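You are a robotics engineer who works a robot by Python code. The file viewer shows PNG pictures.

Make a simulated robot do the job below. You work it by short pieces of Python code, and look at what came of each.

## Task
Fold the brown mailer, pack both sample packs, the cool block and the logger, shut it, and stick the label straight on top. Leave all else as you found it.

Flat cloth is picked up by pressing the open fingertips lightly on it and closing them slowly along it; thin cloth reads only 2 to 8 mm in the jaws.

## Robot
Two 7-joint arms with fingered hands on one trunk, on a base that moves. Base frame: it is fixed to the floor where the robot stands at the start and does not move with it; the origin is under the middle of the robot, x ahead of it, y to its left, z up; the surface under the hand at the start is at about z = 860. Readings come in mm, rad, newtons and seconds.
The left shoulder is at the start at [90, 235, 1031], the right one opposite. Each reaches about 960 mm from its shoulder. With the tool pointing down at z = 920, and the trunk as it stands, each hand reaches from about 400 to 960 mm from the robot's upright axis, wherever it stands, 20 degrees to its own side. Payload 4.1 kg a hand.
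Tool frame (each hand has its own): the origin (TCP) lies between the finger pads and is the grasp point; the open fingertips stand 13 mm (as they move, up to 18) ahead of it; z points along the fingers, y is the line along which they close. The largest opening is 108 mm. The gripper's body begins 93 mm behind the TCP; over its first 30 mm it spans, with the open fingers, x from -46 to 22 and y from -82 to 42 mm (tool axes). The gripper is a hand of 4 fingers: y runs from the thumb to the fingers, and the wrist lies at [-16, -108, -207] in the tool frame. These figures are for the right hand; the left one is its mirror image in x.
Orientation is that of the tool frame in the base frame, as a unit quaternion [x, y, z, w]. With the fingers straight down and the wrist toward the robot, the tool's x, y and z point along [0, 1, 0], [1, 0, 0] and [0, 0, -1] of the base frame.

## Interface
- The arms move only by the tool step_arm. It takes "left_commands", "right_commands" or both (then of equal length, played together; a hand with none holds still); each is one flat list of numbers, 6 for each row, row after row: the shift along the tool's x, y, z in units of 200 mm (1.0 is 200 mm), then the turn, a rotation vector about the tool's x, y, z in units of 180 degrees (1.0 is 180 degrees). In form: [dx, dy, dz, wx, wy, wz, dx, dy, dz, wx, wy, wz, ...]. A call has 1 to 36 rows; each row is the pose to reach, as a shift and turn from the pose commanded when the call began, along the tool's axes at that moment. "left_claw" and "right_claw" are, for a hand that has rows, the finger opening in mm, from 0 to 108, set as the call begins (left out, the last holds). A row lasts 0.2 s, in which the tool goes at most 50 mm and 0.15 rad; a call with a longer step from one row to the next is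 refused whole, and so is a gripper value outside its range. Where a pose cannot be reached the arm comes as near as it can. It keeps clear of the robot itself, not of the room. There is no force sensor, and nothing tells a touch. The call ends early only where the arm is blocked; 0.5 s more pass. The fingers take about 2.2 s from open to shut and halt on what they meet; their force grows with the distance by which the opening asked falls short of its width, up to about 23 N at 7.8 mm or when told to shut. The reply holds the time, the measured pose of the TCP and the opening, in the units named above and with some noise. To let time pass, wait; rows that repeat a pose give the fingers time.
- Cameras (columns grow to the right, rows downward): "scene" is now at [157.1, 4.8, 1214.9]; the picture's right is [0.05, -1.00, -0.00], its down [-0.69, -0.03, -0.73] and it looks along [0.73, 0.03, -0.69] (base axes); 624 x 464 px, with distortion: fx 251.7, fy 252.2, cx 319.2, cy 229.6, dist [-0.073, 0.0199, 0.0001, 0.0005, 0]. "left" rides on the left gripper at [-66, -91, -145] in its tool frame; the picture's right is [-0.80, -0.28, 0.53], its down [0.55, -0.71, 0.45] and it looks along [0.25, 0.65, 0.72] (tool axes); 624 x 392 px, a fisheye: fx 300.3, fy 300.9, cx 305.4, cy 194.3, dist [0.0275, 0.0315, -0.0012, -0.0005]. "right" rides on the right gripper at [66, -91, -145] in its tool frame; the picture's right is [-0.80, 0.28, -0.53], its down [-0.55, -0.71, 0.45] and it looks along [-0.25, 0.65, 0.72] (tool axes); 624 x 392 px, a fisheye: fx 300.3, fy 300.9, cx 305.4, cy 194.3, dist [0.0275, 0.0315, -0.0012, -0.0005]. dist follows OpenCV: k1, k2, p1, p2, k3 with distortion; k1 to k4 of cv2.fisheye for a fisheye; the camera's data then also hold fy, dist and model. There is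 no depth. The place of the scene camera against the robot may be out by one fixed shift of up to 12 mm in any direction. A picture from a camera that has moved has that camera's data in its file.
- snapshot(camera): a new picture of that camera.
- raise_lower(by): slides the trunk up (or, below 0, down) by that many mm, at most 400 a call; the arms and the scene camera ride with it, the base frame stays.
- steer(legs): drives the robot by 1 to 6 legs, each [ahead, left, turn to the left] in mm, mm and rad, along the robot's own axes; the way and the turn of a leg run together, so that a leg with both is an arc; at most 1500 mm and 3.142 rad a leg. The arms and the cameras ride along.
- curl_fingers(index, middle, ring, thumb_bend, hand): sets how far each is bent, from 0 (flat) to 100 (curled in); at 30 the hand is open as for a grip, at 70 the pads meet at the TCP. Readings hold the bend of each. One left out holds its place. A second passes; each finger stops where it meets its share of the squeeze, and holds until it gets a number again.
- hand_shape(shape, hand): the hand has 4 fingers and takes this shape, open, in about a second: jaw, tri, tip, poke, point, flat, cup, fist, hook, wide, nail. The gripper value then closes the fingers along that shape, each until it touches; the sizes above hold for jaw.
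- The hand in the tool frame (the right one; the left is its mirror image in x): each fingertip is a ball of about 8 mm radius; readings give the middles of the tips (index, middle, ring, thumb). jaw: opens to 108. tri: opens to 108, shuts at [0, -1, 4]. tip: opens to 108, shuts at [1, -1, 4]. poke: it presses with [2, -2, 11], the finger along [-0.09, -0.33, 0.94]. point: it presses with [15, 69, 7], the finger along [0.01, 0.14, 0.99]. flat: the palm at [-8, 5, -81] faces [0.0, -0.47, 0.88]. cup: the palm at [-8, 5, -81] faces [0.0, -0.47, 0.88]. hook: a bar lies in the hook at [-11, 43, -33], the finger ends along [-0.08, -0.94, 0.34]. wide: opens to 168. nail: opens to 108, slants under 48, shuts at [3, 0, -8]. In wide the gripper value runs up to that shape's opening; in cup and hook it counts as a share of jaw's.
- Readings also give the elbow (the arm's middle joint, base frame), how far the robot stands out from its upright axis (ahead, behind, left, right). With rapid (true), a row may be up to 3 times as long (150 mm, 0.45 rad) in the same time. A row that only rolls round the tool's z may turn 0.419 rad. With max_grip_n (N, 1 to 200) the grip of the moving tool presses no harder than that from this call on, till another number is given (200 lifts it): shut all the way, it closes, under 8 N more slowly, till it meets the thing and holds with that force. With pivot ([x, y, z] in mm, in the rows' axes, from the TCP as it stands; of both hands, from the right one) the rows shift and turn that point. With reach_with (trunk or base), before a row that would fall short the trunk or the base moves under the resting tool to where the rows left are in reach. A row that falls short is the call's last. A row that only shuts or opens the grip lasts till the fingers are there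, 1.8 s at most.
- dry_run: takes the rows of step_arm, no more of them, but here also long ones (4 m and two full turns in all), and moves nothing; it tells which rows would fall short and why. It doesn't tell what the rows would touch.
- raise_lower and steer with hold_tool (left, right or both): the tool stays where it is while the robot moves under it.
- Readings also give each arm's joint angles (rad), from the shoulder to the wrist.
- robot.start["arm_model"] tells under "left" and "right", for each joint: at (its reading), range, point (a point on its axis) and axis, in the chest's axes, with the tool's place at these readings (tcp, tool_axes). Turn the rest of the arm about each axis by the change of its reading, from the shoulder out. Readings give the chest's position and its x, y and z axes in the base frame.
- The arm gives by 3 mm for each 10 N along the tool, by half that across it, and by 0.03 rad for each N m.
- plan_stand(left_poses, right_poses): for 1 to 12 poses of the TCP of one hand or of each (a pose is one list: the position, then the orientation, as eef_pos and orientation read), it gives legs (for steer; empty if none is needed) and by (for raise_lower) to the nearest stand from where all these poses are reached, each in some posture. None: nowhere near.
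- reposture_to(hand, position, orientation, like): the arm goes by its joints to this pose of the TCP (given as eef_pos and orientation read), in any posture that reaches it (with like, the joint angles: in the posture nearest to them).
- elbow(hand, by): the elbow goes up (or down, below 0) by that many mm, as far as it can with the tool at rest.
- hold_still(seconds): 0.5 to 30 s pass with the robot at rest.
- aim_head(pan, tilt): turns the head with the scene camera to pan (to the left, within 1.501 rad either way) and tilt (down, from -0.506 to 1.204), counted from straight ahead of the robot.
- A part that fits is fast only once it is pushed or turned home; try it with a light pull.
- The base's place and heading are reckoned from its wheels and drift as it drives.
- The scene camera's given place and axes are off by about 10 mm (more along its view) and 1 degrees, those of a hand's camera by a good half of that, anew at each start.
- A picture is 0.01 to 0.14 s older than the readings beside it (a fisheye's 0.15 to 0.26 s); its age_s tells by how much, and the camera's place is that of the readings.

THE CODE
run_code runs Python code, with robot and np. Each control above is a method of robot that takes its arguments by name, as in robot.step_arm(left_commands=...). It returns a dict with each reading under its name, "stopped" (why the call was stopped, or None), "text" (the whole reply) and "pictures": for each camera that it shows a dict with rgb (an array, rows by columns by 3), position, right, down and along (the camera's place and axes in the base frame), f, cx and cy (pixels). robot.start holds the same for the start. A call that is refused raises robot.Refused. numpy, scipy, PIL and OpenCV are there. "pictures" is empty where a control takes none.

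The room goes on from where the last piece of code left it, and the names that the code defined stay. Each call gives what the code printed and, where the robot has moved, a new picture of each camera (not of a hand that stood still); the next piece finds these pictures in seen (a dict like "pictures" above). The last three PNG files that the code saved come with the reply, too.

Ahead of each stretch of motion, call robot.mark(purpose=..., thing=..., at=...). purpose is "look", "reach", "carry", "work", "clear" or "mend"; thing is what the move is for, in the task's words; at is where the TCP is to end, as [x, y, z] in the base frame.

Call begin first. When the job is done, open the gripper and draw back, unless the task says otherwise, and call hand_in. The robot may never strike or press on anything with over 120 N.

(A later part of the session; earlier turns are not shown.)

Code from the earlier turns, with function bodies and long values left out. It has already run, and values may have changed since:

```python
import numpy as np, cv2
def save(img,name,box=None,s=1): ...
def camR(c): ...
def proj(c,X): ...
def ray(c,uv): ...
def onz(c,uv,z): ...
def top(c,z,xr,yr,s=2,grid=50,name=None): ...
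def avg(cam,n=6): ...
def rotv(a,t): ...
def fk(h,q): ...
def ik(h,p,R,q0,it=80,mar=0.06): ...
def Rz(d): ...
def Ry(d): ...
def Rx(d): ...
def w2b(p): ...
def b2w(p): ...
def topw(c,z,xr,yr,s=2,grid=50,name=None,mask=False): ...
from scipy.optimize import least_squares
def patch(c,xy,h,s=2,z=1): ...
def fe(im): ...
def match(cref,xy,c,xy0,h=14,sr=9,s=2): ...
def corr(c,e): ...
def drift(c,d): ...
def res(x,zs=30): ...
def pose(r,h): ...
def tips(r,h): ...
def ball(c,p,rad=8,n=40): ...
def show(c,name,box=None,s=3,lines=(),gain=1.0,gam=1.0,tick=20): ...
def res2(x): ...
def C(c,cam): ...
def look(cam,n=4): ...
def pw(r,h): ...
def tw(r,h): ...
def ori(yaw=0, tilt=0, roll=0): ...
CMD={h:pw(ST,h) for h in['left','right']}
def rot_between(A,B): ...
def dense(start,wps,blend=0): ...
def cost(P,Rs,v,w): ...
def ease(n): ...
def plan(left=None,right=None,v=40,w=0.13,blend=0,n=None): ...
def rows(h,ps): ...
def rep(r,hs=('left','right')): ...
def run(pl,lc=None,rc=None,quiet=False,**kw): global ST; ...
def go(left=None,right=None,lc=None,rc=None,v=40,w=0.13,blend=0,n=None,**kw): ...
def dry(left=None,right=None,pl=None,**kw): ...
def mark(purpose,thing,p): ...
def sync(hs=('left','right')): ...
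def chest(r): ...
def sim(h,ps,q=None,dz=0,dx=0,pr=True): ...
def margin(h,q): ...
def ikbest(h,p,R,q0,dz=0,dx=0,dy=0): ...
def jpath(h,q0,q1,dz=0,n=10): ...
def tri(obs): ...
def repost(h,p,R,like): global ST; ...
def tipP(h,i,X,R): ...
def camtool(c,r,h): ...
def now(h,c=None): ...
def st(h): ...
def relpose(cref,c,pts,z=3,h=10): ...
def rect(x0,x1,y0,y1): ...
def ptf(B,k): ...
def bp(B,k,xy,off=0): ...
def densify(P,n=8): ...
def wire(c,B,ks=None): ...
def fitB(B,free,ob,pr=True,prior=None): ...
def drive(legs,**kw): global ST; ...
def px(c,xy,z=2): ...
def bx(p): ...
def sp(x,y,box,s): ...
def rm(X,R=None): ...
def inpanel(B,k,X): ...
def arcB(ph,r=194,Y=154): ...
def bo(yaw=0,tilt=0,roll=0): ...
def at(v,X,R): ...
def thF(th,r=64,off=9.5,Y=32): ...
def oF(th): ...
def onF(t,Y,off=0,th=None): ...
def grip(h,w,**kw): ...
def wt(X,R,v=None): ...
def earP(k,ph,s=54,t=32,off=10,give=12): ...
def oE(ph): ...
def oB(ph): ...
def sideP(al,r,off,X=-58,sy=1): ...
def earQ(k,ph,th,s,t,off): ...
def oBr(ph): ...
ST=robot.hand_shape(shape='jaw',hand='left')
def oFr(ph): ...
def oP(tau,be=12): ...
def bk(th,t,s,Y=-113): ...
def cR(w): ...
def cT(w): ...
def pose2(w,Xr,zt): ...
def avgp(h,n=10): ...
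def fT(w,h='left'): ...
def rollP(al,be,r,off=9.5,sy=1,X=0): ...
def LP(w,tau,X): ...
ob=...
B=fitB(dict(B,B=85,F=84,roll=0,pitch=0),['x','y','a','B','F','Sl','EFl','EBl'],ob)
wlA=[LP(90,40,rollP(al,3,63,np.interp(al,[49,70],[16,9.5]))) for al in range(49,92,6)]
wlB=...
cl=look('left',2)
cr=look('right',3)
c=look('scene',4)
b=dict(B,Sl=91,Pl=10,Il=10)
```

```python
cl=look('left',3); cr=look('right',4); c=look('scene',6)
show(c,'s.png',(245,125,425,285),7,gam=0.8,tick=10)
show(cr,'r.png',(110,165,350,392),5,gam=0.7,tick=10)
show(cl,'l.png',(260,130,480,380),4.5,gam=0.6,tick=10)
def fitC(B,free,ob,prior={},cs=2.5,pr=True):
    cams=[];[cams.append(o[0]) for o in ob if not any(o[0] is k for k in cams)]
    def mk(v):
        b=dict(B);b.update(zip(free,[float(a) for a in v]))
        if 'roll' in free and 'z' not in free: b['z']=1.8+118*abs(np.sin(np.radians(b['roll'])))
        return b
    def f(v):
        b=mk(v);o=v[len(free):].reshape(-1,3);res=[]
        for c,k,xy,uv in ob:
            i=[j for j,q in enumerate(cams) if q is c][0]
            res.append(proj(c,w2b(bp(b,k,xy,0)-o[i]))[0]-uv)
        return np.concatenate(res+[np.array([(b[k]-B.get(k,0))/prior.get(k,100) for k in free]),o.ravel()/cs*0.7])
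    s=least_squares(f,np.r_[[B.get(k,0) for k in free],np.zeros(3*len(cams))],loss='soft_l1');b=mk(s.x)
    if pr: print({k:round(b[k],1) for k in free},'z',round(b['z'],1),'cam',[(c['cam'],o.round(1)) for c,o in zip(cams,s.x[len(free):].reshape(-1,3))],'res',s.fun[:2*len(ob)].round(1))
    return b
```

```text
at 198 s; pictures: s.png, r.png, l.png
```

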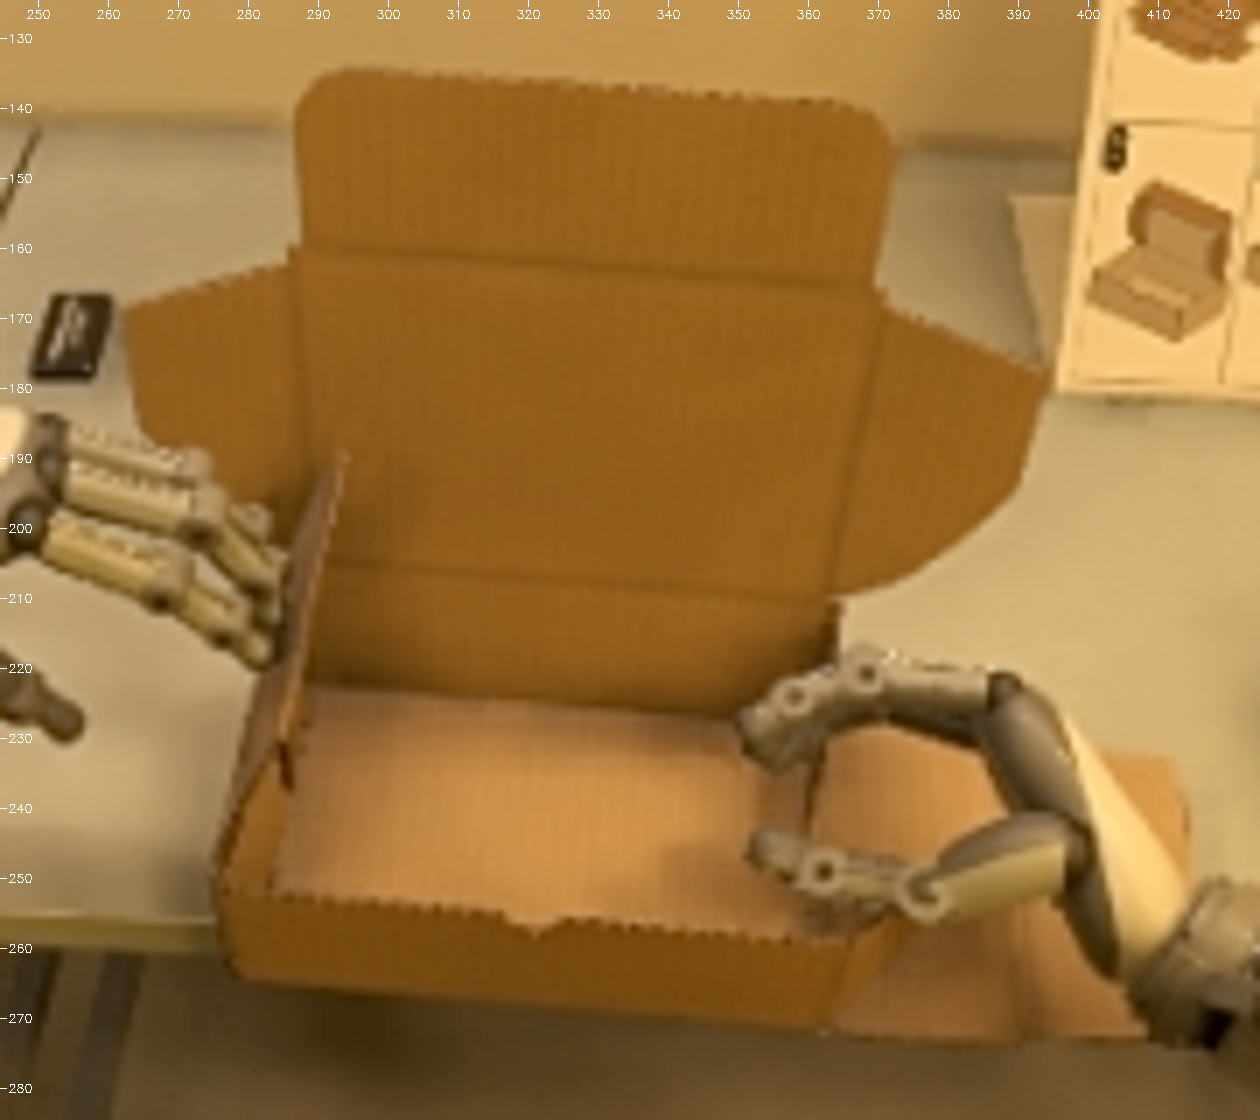

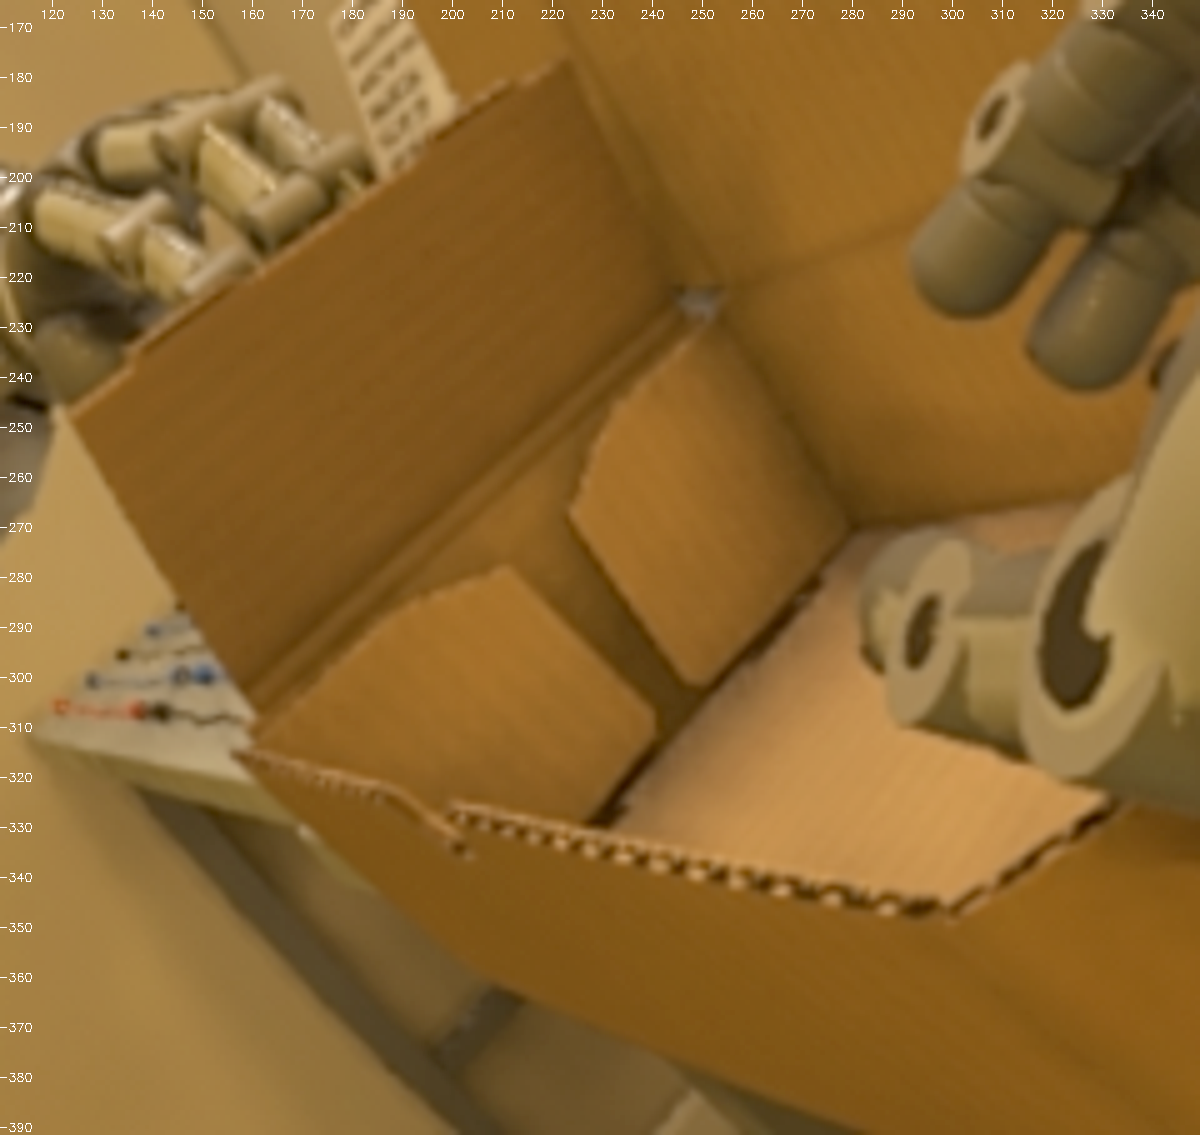

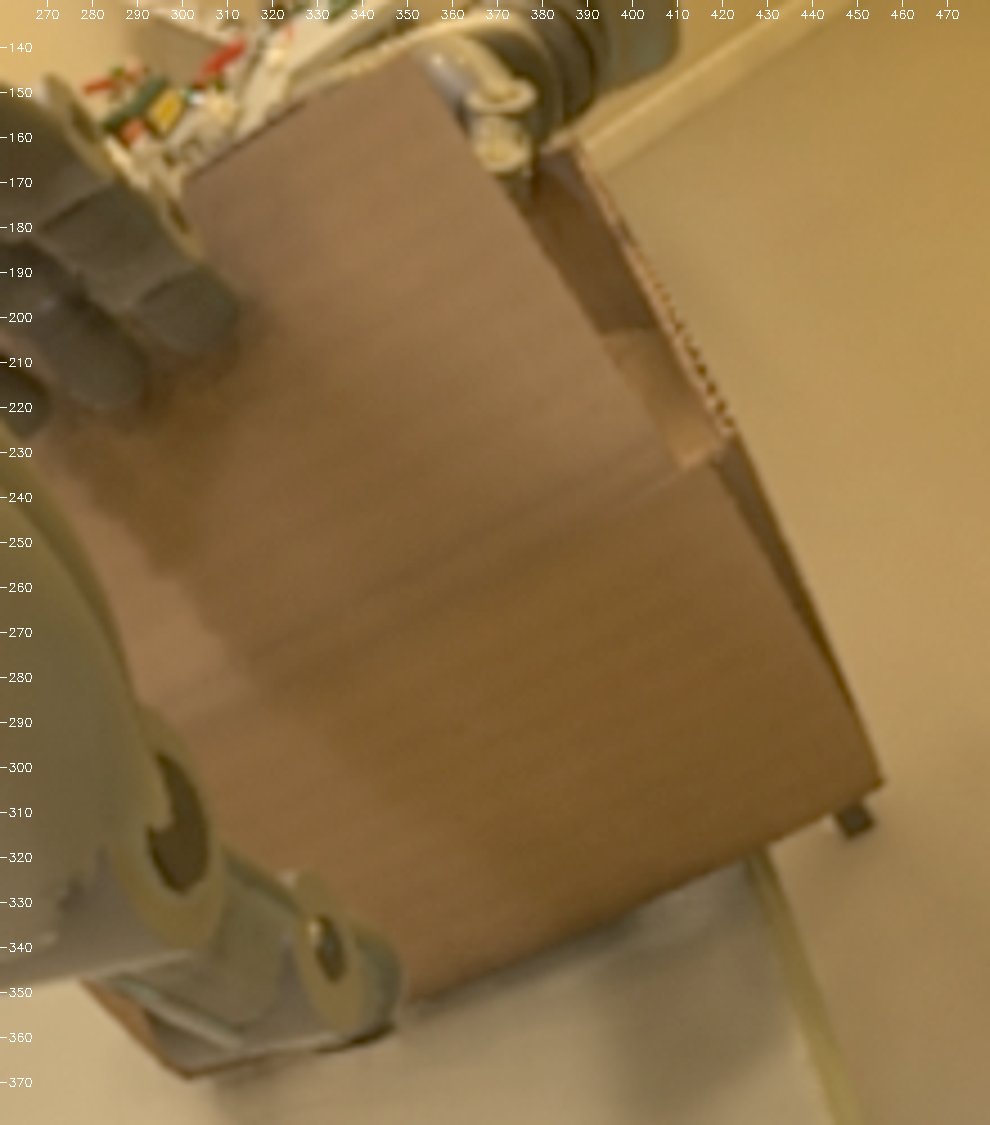

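```python
ob=[(c,'T',(370,0),(329.3,136.8)),(c,'L',(303,107),(286.3,160)),(c,'L',(303,-107),(370.7,165.7)),(c,'Wr',(272,-172),(394,177.5)),(c,'Wl',(272,172),(262,169)),(c,'B',(154,-114.7),(364.3,210.7)),
(c,'F',(-152.5,114.7),(276,251.8)),(c,'F',(-152.5,-114.7),(366.5,259.3)),(c,'F',(-77,114.7),(279,264.3)),(c,'F',(-77,-114.7),(362.8,271.3)),(c,'Il',(72,271.8),(293.5,189.5)),(c,'Il',(-72,271.8),(284.7,230)),
(cr,'F',(-152.5,-114.7),(300,347)),(cr,'F',(-152.5,114.7),(157,315)),(cr,'F',(-152.5,-10.5),(200,326)),(cr,'B',(154,114.7),(252,226)),(cr,'B',(77,114.7),(279.5,271)),(cr,'Il',(72,271.8),(223.5,176)),(cr,'Il',(-72,271.8),(122.5,247)),(cr,'EFl',(-135,186),(211.5,277.5)),(cr,'EBl',(135,186),(223,267)),(cr,'EBl',(83,184),(249.5,302)),(cr,'EFl',(-83,184),(240.5,310)),
(cl,'Sl',(-79.5,118),(455,303.5)),(cl,'Sl',(79.5,118),(301.5,369)),(cl,'Il',(-72,271.8),(350.5,142)),(cl,'Sl',(-79.5,193.5),(417.5,230.5)),(cl,'F',(-152.5,114.7),(422.5,226)),(cl,'F',(-152.5,-114.7),(387,161))]
b=fitC(dict(B,B=85,F=84,roll=1,pitch=0,Sl=90,Pl=10,Il=10,EFl=96,EBl=92),['x','y','a','roll','pitch','B','F','Sl','Pl','Il','EFl','EBl'],ob,dict(Pl=6,Il=6,pitch=1,EFl=4,EBl=4))
```

```text
{'x': -159.2, 'y': 30.7, 'a': -1.8, 'roll': 1.6, 'pitch': -1.2, 'B': 86.2, 'F': 84.3, 'Sl': 91.9, 'Pl': 9.2, 'Il': 8.5, 'EFl': 97.9, 'EBl': 94.1} z 5.0 cam [('scene', array([-0.5,  0.1,  1. ])), ('right', array([1.8, 0.1, 2.2])), ('left', array([-1.2, -0.2,  4.7]))] res [ 0.8  0.4 -0.4 -0.1  0.6  0.4  0.3  1.   0.1 -0.4  0.4 -0.5 -0.2 -0.2  0.  -0.   0.3 -0.  -1.1  0.1 -0.5 -1.1 -1.   0.2 -0.3 -0.7 -1.5 -0.1  0.2  0.8  0.4 -1.9  3.5
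  0.5  0.1 -0.5  0.4  0.6 -0.5  1.   0.5  0.7 -0.6 -0.9 -0.   0.1  2.3 -2.2 -1.4  0.7  0.7  1.  -0.9 -0.5  0.2  0.3 -1.  -0.4]
at 198 s; pictures: none, as the robot has not moved
```

```python
B=dict(b,roll=0,pitch=0,z=1.8)
wlB=[LP(np.interp(be,[20,100],[90,66]),np.interp(be,[20,100],[36,18]),rollP(91,be,np.interp(be,[20,70],[58,52]),X=-7)) for be in range(30,101,10)]
mark('work','left inner wall of the mailer',wlB[-1][0])
r=go(left=wlB,lc=66,v=16)
cl=look('left',2); cr=look('right',3); c=look('scene',4)
b=dict(B,Sl=91,Pl=50,Il=50)
show(cl,'l.png',(160,60,620,392),2.6,wire(cl,b,['F','Sl','Il','Wl']),gam=0.6); show(cr,'r.png',(100,160,380,392),4,wire(cr,b,['EFl','EBl','F','Sl','Il']),gam=0.7); show(c,'s.png',(220,110,440,300),5,wire(c,b,['base','B','F','L','T','Sl','Il']))
print(ST['left_fingertips'])
```

```text
t 200.0 rows 6
left tcp [-172.9  130.4   71.9] err [0.2 0.  0.1] [-0.3 -0.5  0.1] w 67.0 q [ 1.48  0.9  -2.16  1.6   0.31  0.6   0.84] elb [-356.  464.  448.]
   tips [[-182.0, 89.8, 81.2], [-163.9, 90.0, 80.5], [-147.5, 91.2, 84.9], [-167.2, 168.7, 55.9]]
[[-7.8, 41.7, 3.9], [10.3, 40.7, 4.5], [26.7, 40.5, -0.1], [4.3, -41.6, 3.2]]
at 200 s; pictures: scene, left, l.png, r.png, s.png
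```

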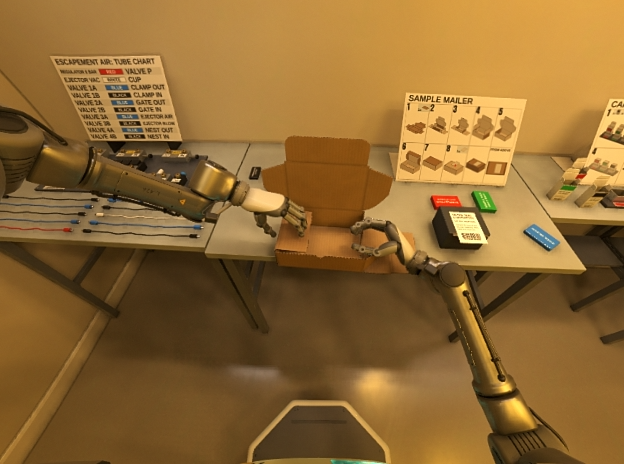

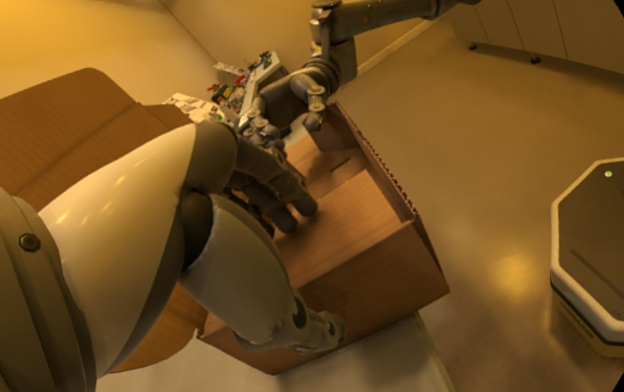

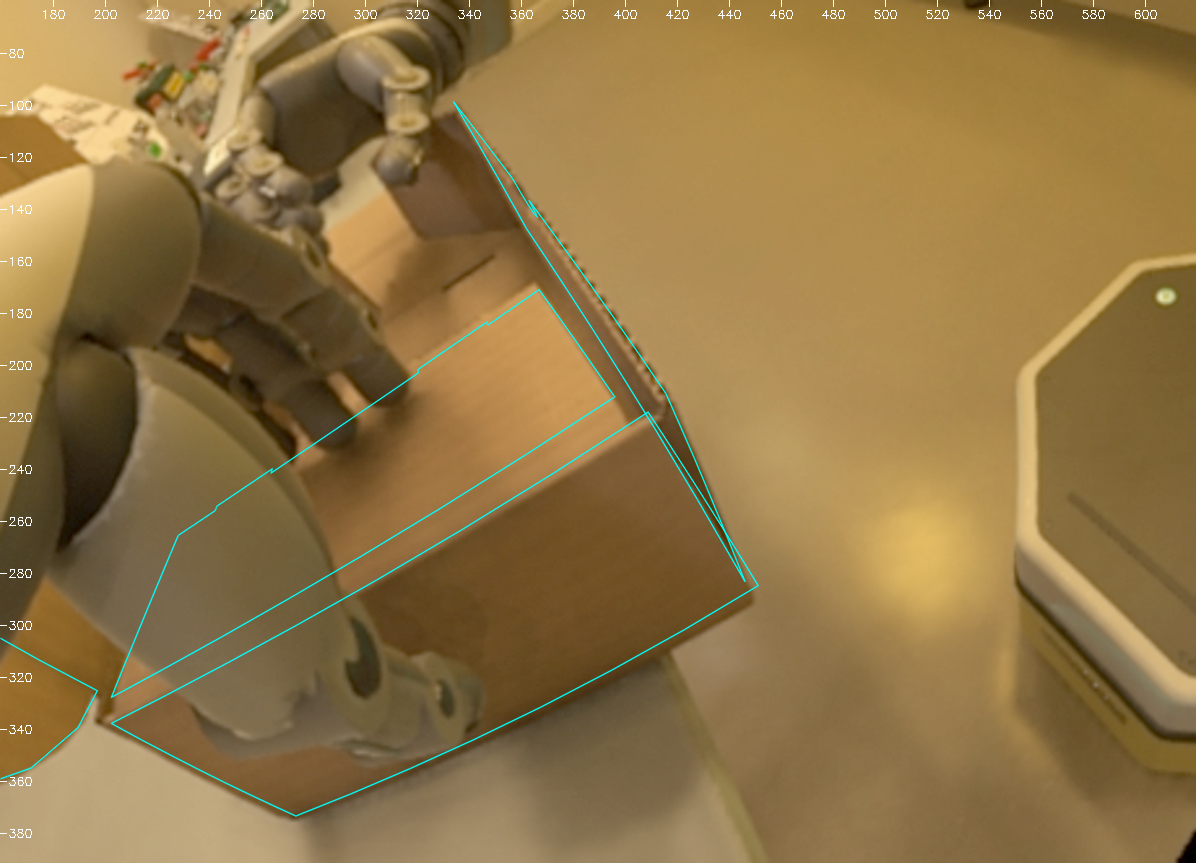

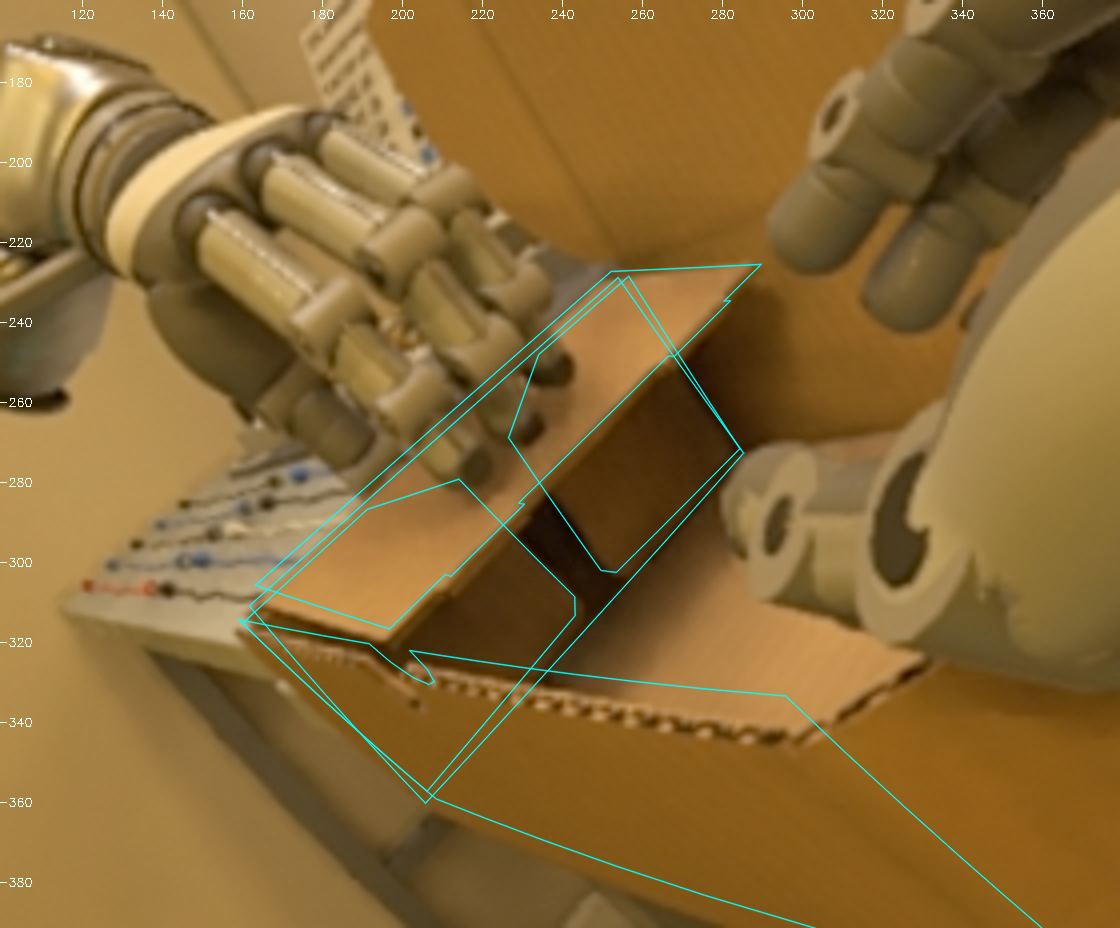

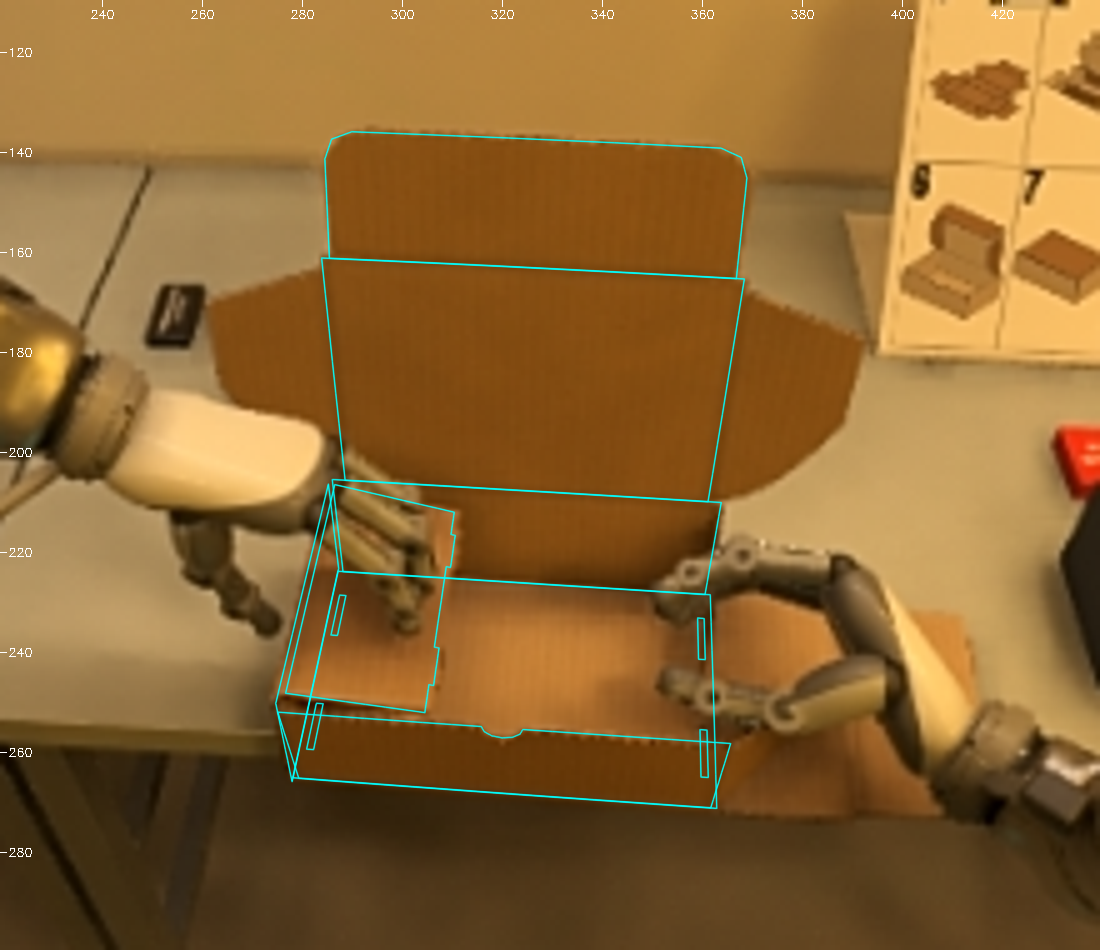

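```python
B['y']=31.5
wlC=[LP(np.interp(be,[100,155],[66,38]),np.interp(be,[100,155],[18,6]),rollP(90,be,52,X=-7)) for be in np.linspace(108,155,6)]
for p,R in wlC: print((p+R@[3,-27,3]).round(),end=' ')
r=go(left=wlC,lc=38,v=14)
cl=look('left',2); cr=look('right',3); c=look('scene',4)
b=dict(B,Sl=90,Pl=85,Il=70)
show(cl,'l.png',(160,60,620,392),2.6,wire(cl,b,['F','Sl','Il','Wl']),gam=0.6); show(cr,'r.png',(100,160,380,392),4,wire(cr,b,['base','F','Sl','Il']),gam=0.6); show(c,'s.png',(220,110,440,300),5,wire(c,b,['base','B','F','L','T','Sl','Il']))
print(ST['left_fingertips'])
```

```text
[-169.  156.   56.] [-169.  156.   50.] [-169.  157.   45.] [-169.  159.   39.] [-169.  163.   35.] [-169.  167.   31.] t 201.1 rows 3
left tcp [-171.8  138.6   37.8] err [ 1.  -1.9  1.1] [-0.6 -0.2  0. ] w 48.1 q [ 1.56  0.81 -2.29  1.59  0.25  0.48  0.94] elb [-339.  431.  466.]
   tips [[-181.4, 107.0, 37.4], [-163.0, 104.2, 37.4], [-145.7, 105.2, 41.9], [-168.9, 165.6, 32.5]]
[[-8.6, 31.7, 4.0], [9.8, 33.9, 4.3], [27.1, 32.8, -0.3], [2.0, -27.5, 2.2]]
at 202 s; pictures: scene, left, l.png, r.png, s.png
```

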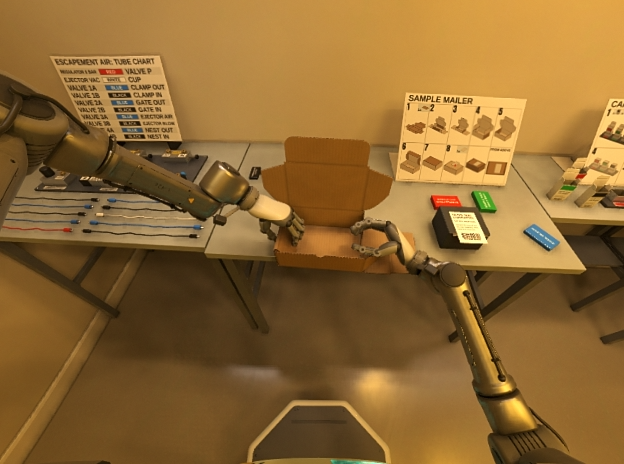

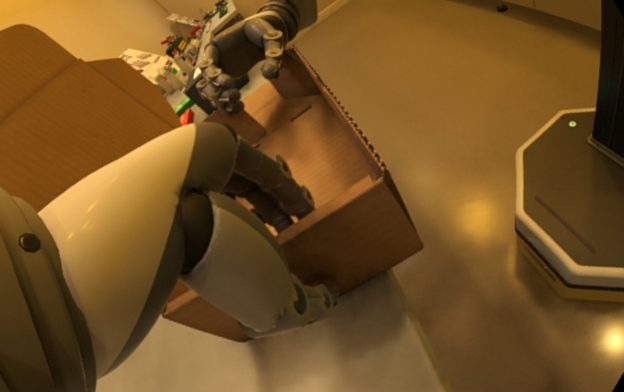

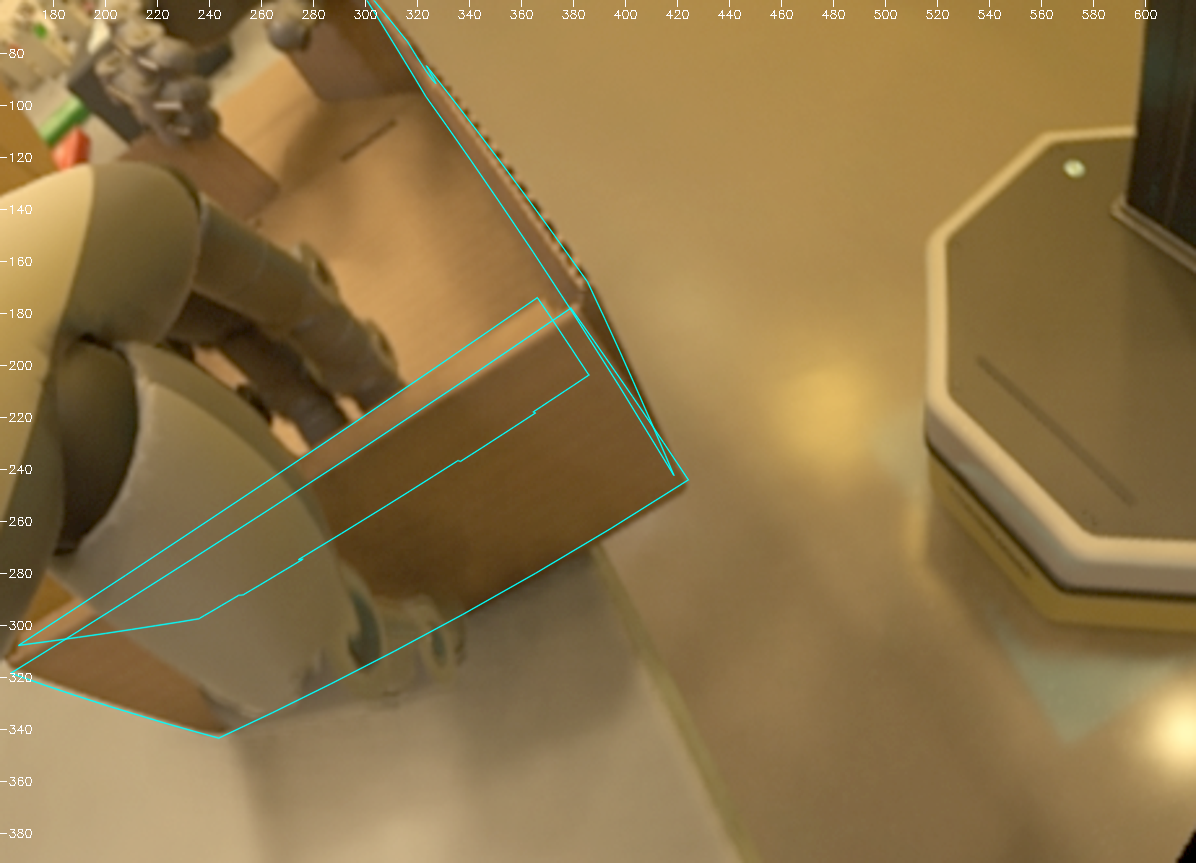

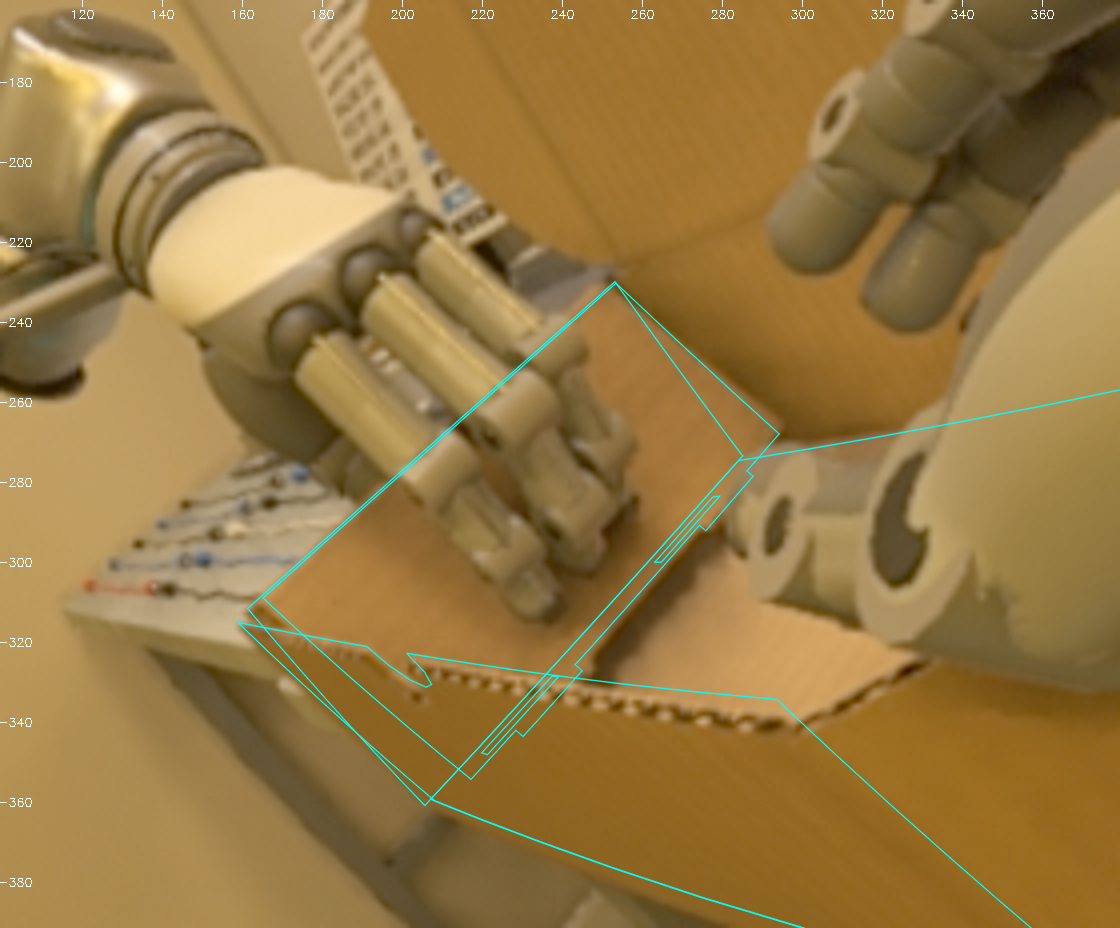

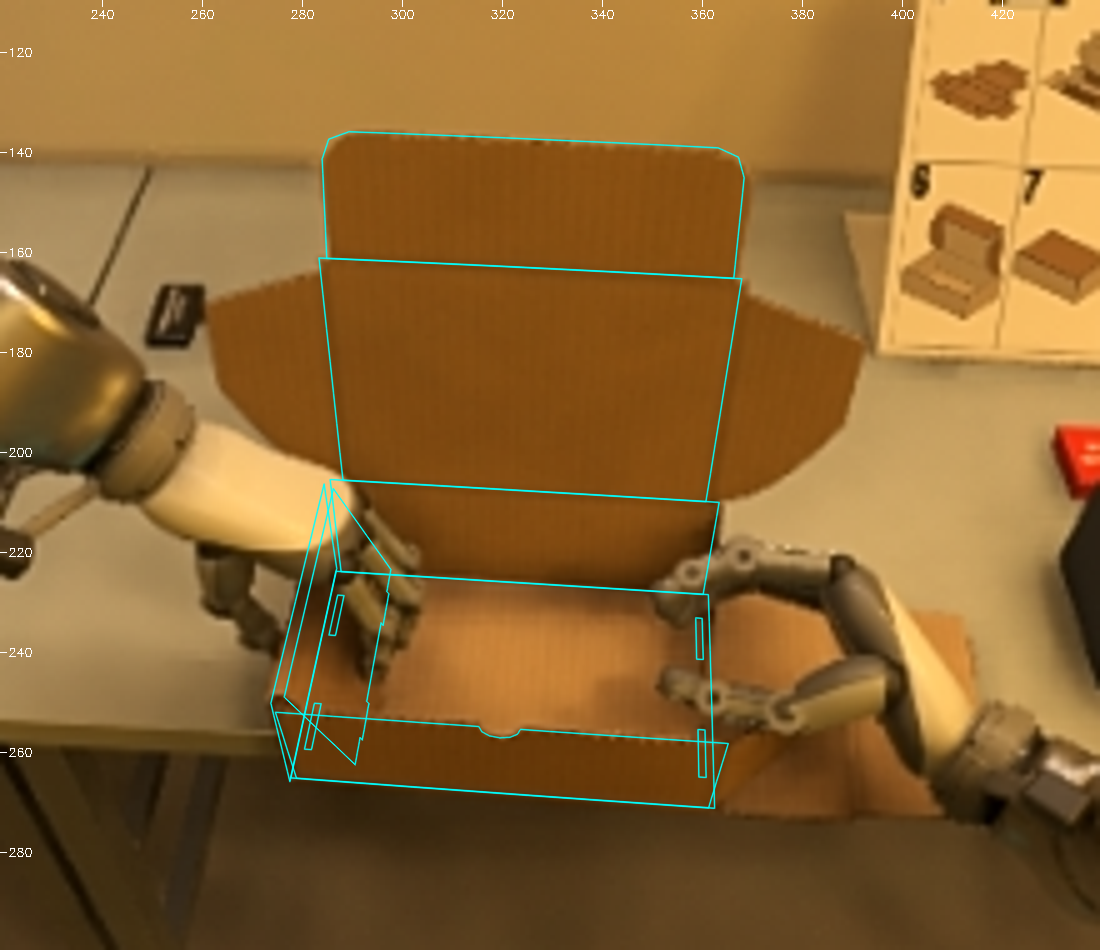

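```python
P=(bx((-17,114.8,27)),bo(-90,0))
mark('work','left inner wall of the mailer',P[0])
pl=plan(left=[P],n=4); pl['left']+=[pl['left'][-1]]*3
r=run(pl,lc=0)
cl=look('left',3); cr=look('right',4); c=look('scene',4)
b=dict(B,Sl=90,Pl=90,Il=90,F=86)
show(cl,'l.png',(120,60,480,360),3.2,wire(cl,b,['F','Sl','Il']),gam=0.6); show(cr,'r.png',(130,200,330,370),6,gam=0.55); show(c,'s.png',(220,110,440,300),5,wire(c,b,['base','B','F','L','T','Sl','Il']))
print(ST['left_fingertips']); print(ST['text'][:300])
```

```text
t 203.7 rows 7
left tcp [-171.3  146.8   26.9] err [ 1.2 -0.  -0.1] [-0.1 -0.1 -0. ] w 26.9 q [ 1.62  0.76 -2.37  1.59  0.23  0.43  1.  ] elb [-332.  407.  480.]
   tips [[-179.8, 121.4, 22.4], [-161.4, 118.9, 22.9], [-143.8, 119.6, 27.3], [-172.1, 159.3, 24.6]]
[[-7.7, 25.6, 4.5], [10.8, 27.5, 4.1], [28.3, 26.3, -0.3], [-1.2, -12.5, 2.3]]
time: 203.7
left_eef_pos: [384.5, 440.7, 886.9]
left_orientation: [0.997, 0.075, 0.001, 0.001]
left_gripper_width: 26.9
left_shape: jaw
left_bend: [57.0, 56.0, 57.0, 66.0]
left_fingertips: [[-7.7, 25.6, 4.5], [10.8, 27.5, 4.1], [28.3, 26.3, -0.3], [-1.2, -12.5, 2.3]]
left_joint angles: [1.62, 0.757,
at 204 s; pictures: scene, left, l.png, r.png, s.png
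```

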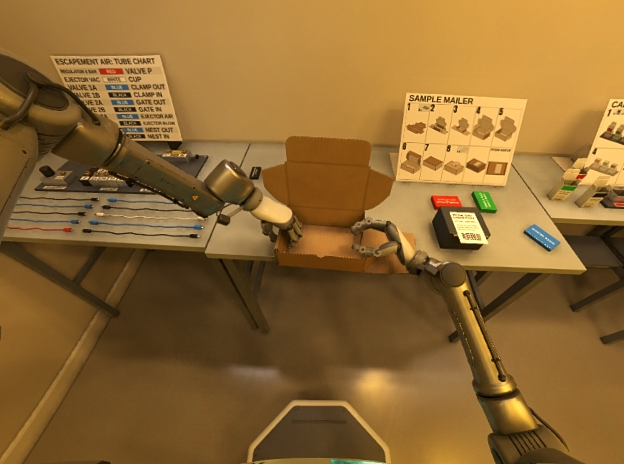

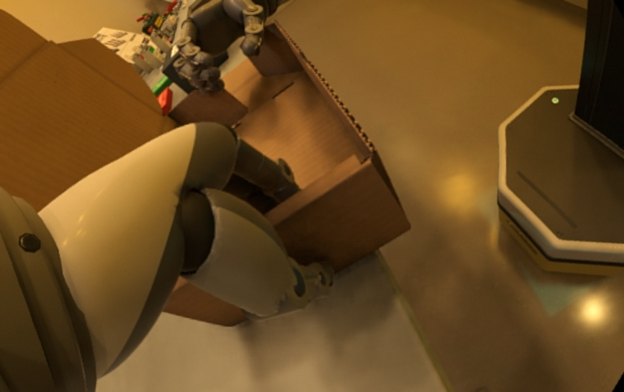

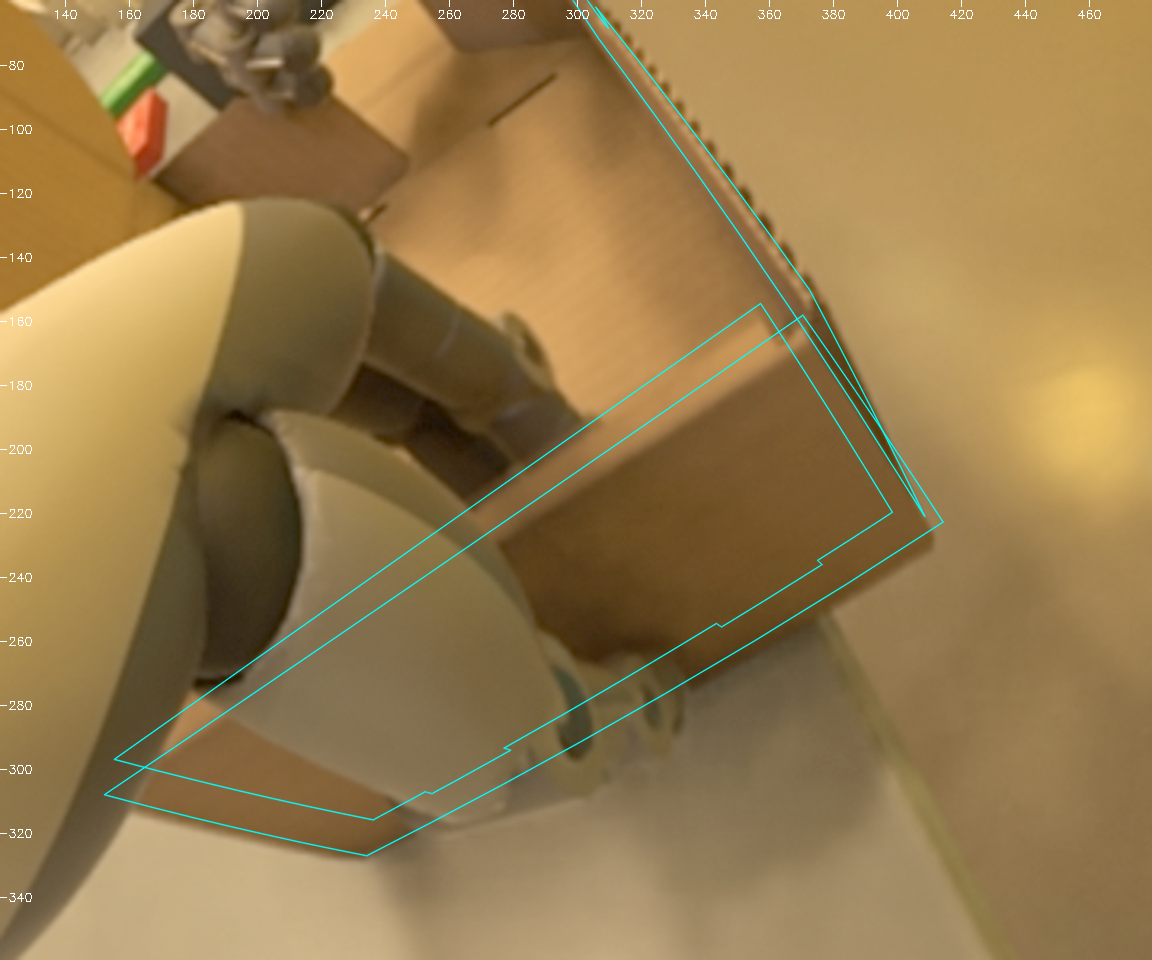

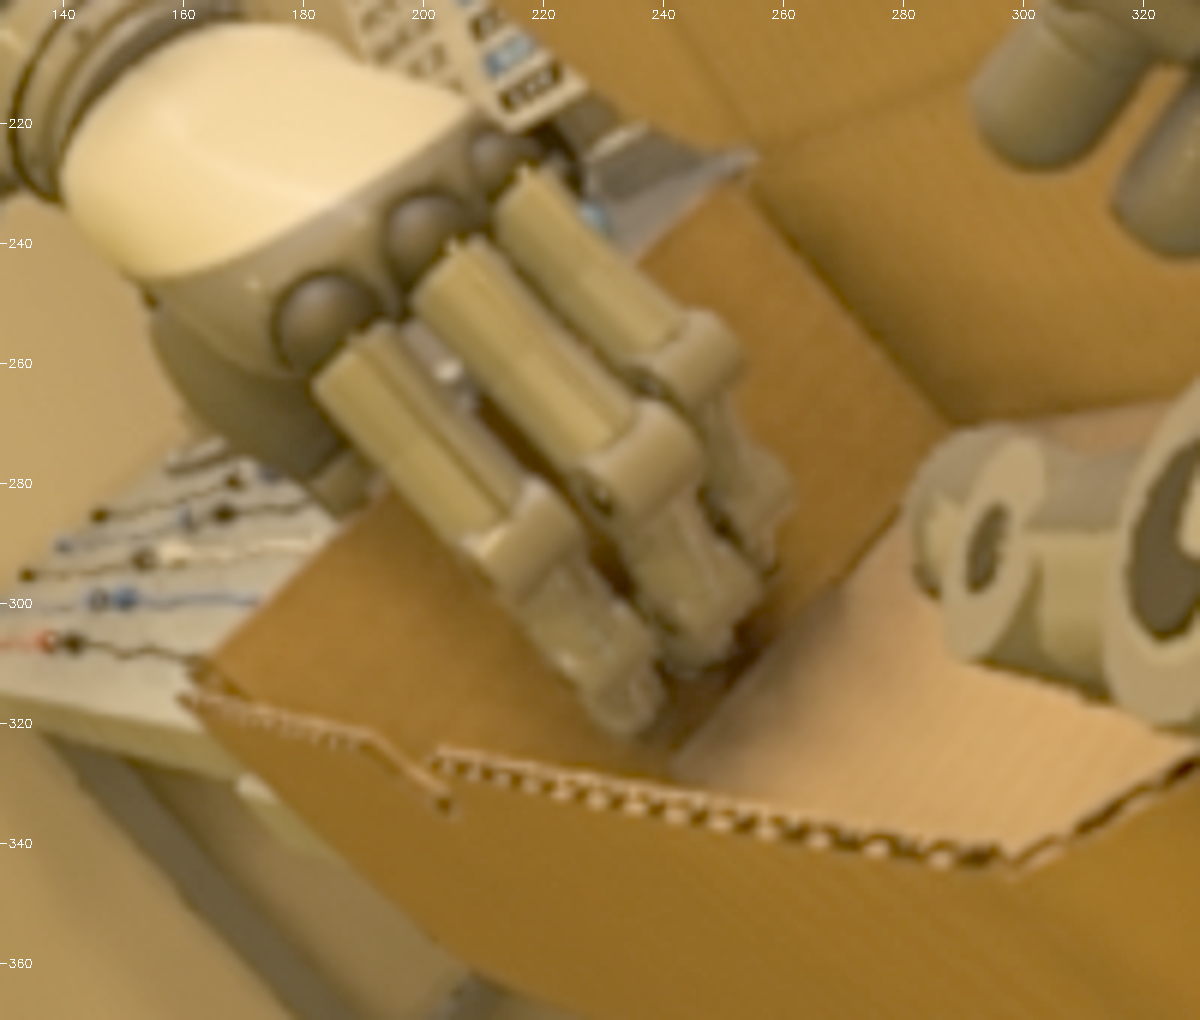

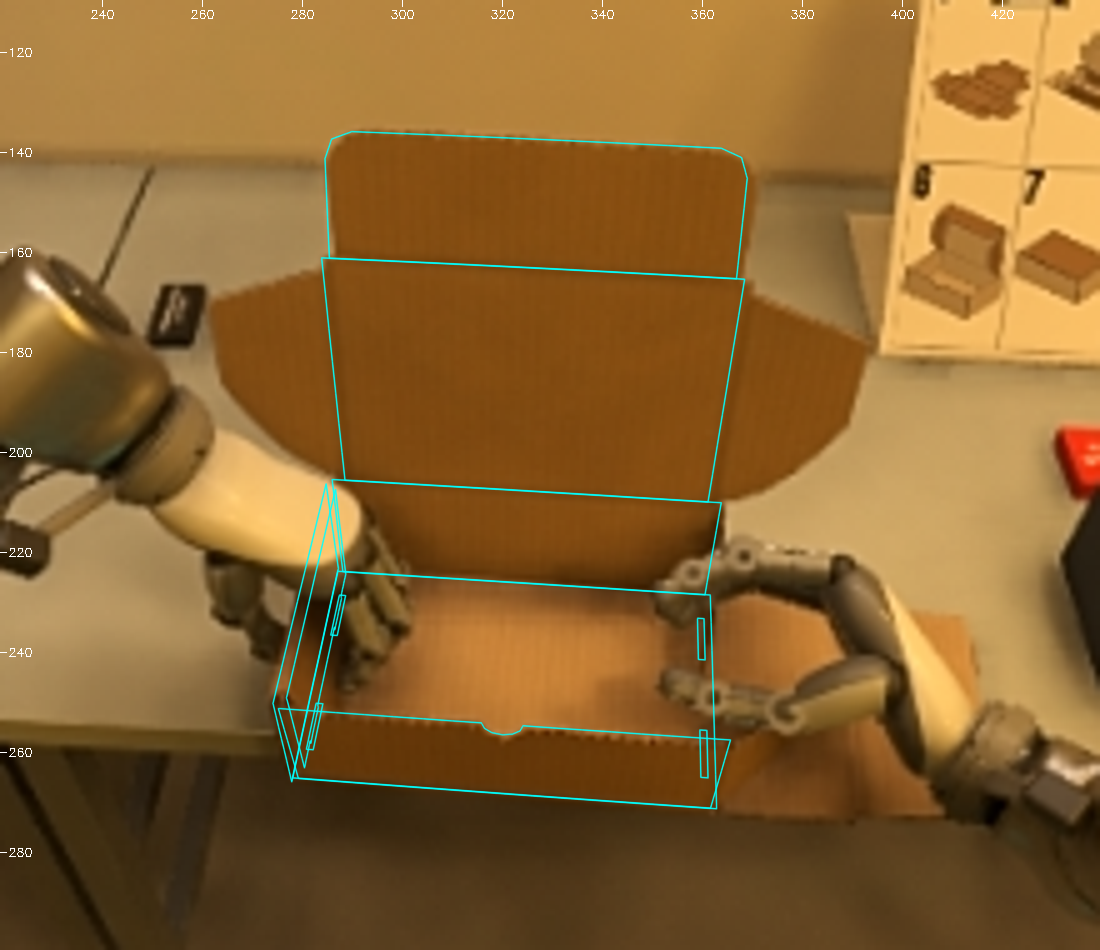

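```python
r=run({'left':[CMD['left']]*3},lc=0,max_grip_n=200)
print(ST['left_fingertips'],ST['left_bend']); print(ST['text'][-400:])
cl=look('left',3); cr=look('right',4)
show(cl,'l.png',(220,120,440,300),5,gam=0.6); show(cr,'r.png',(130,200,330,370),6,gam=0.55)
```

```text
t 205.5 rows 3
left tcp [-170.8  148.2   26.8] err [ 1.7  1.4 -0.2] [-0.  -0.1 -0.1] w 22.4 q [ 1.62  0.76 -2.38  1.58  0.23  0.43  1.  ] elb [-333.  410.  479.]
   tips [[-179.5, 128.1, 24.0], [-160.8, 125.6, 23.5], [-143.5, 126.3, 28.3], [-171.0, 156.6, 24.7]]
[[-8.0, 20.4, 2.8], [10.8, 22.3, 3.3], [28.0, 21.0, -1.4], [-0.5, -8.4, 2.1]] [62.0, 61.0, 61.0, 65.0]
5, 0.101]
right_elbow: [17.0, -117.9, 915.7]
left joints allow a turn about the tool's z of: [6.283, -3.142]
trunk travel left (down, up): [-786.0, 154.0]
robot x, y, heading: [-167.2, 203.2, 0.232]
stands out: [667.0, 289.0, 458.0, 424.0]
chest position: [-164.9, 204.6, 1278.9]
chest axes: [[0.9736, 0.2284, -0.0023], [-0.2284, 0.9736, -0.0009], [0.0021, 0.0014, 1.0]]
head pan, tilt: [0.002, 0.88]
at 206 s; pictures: scene, l.png, r.png
```

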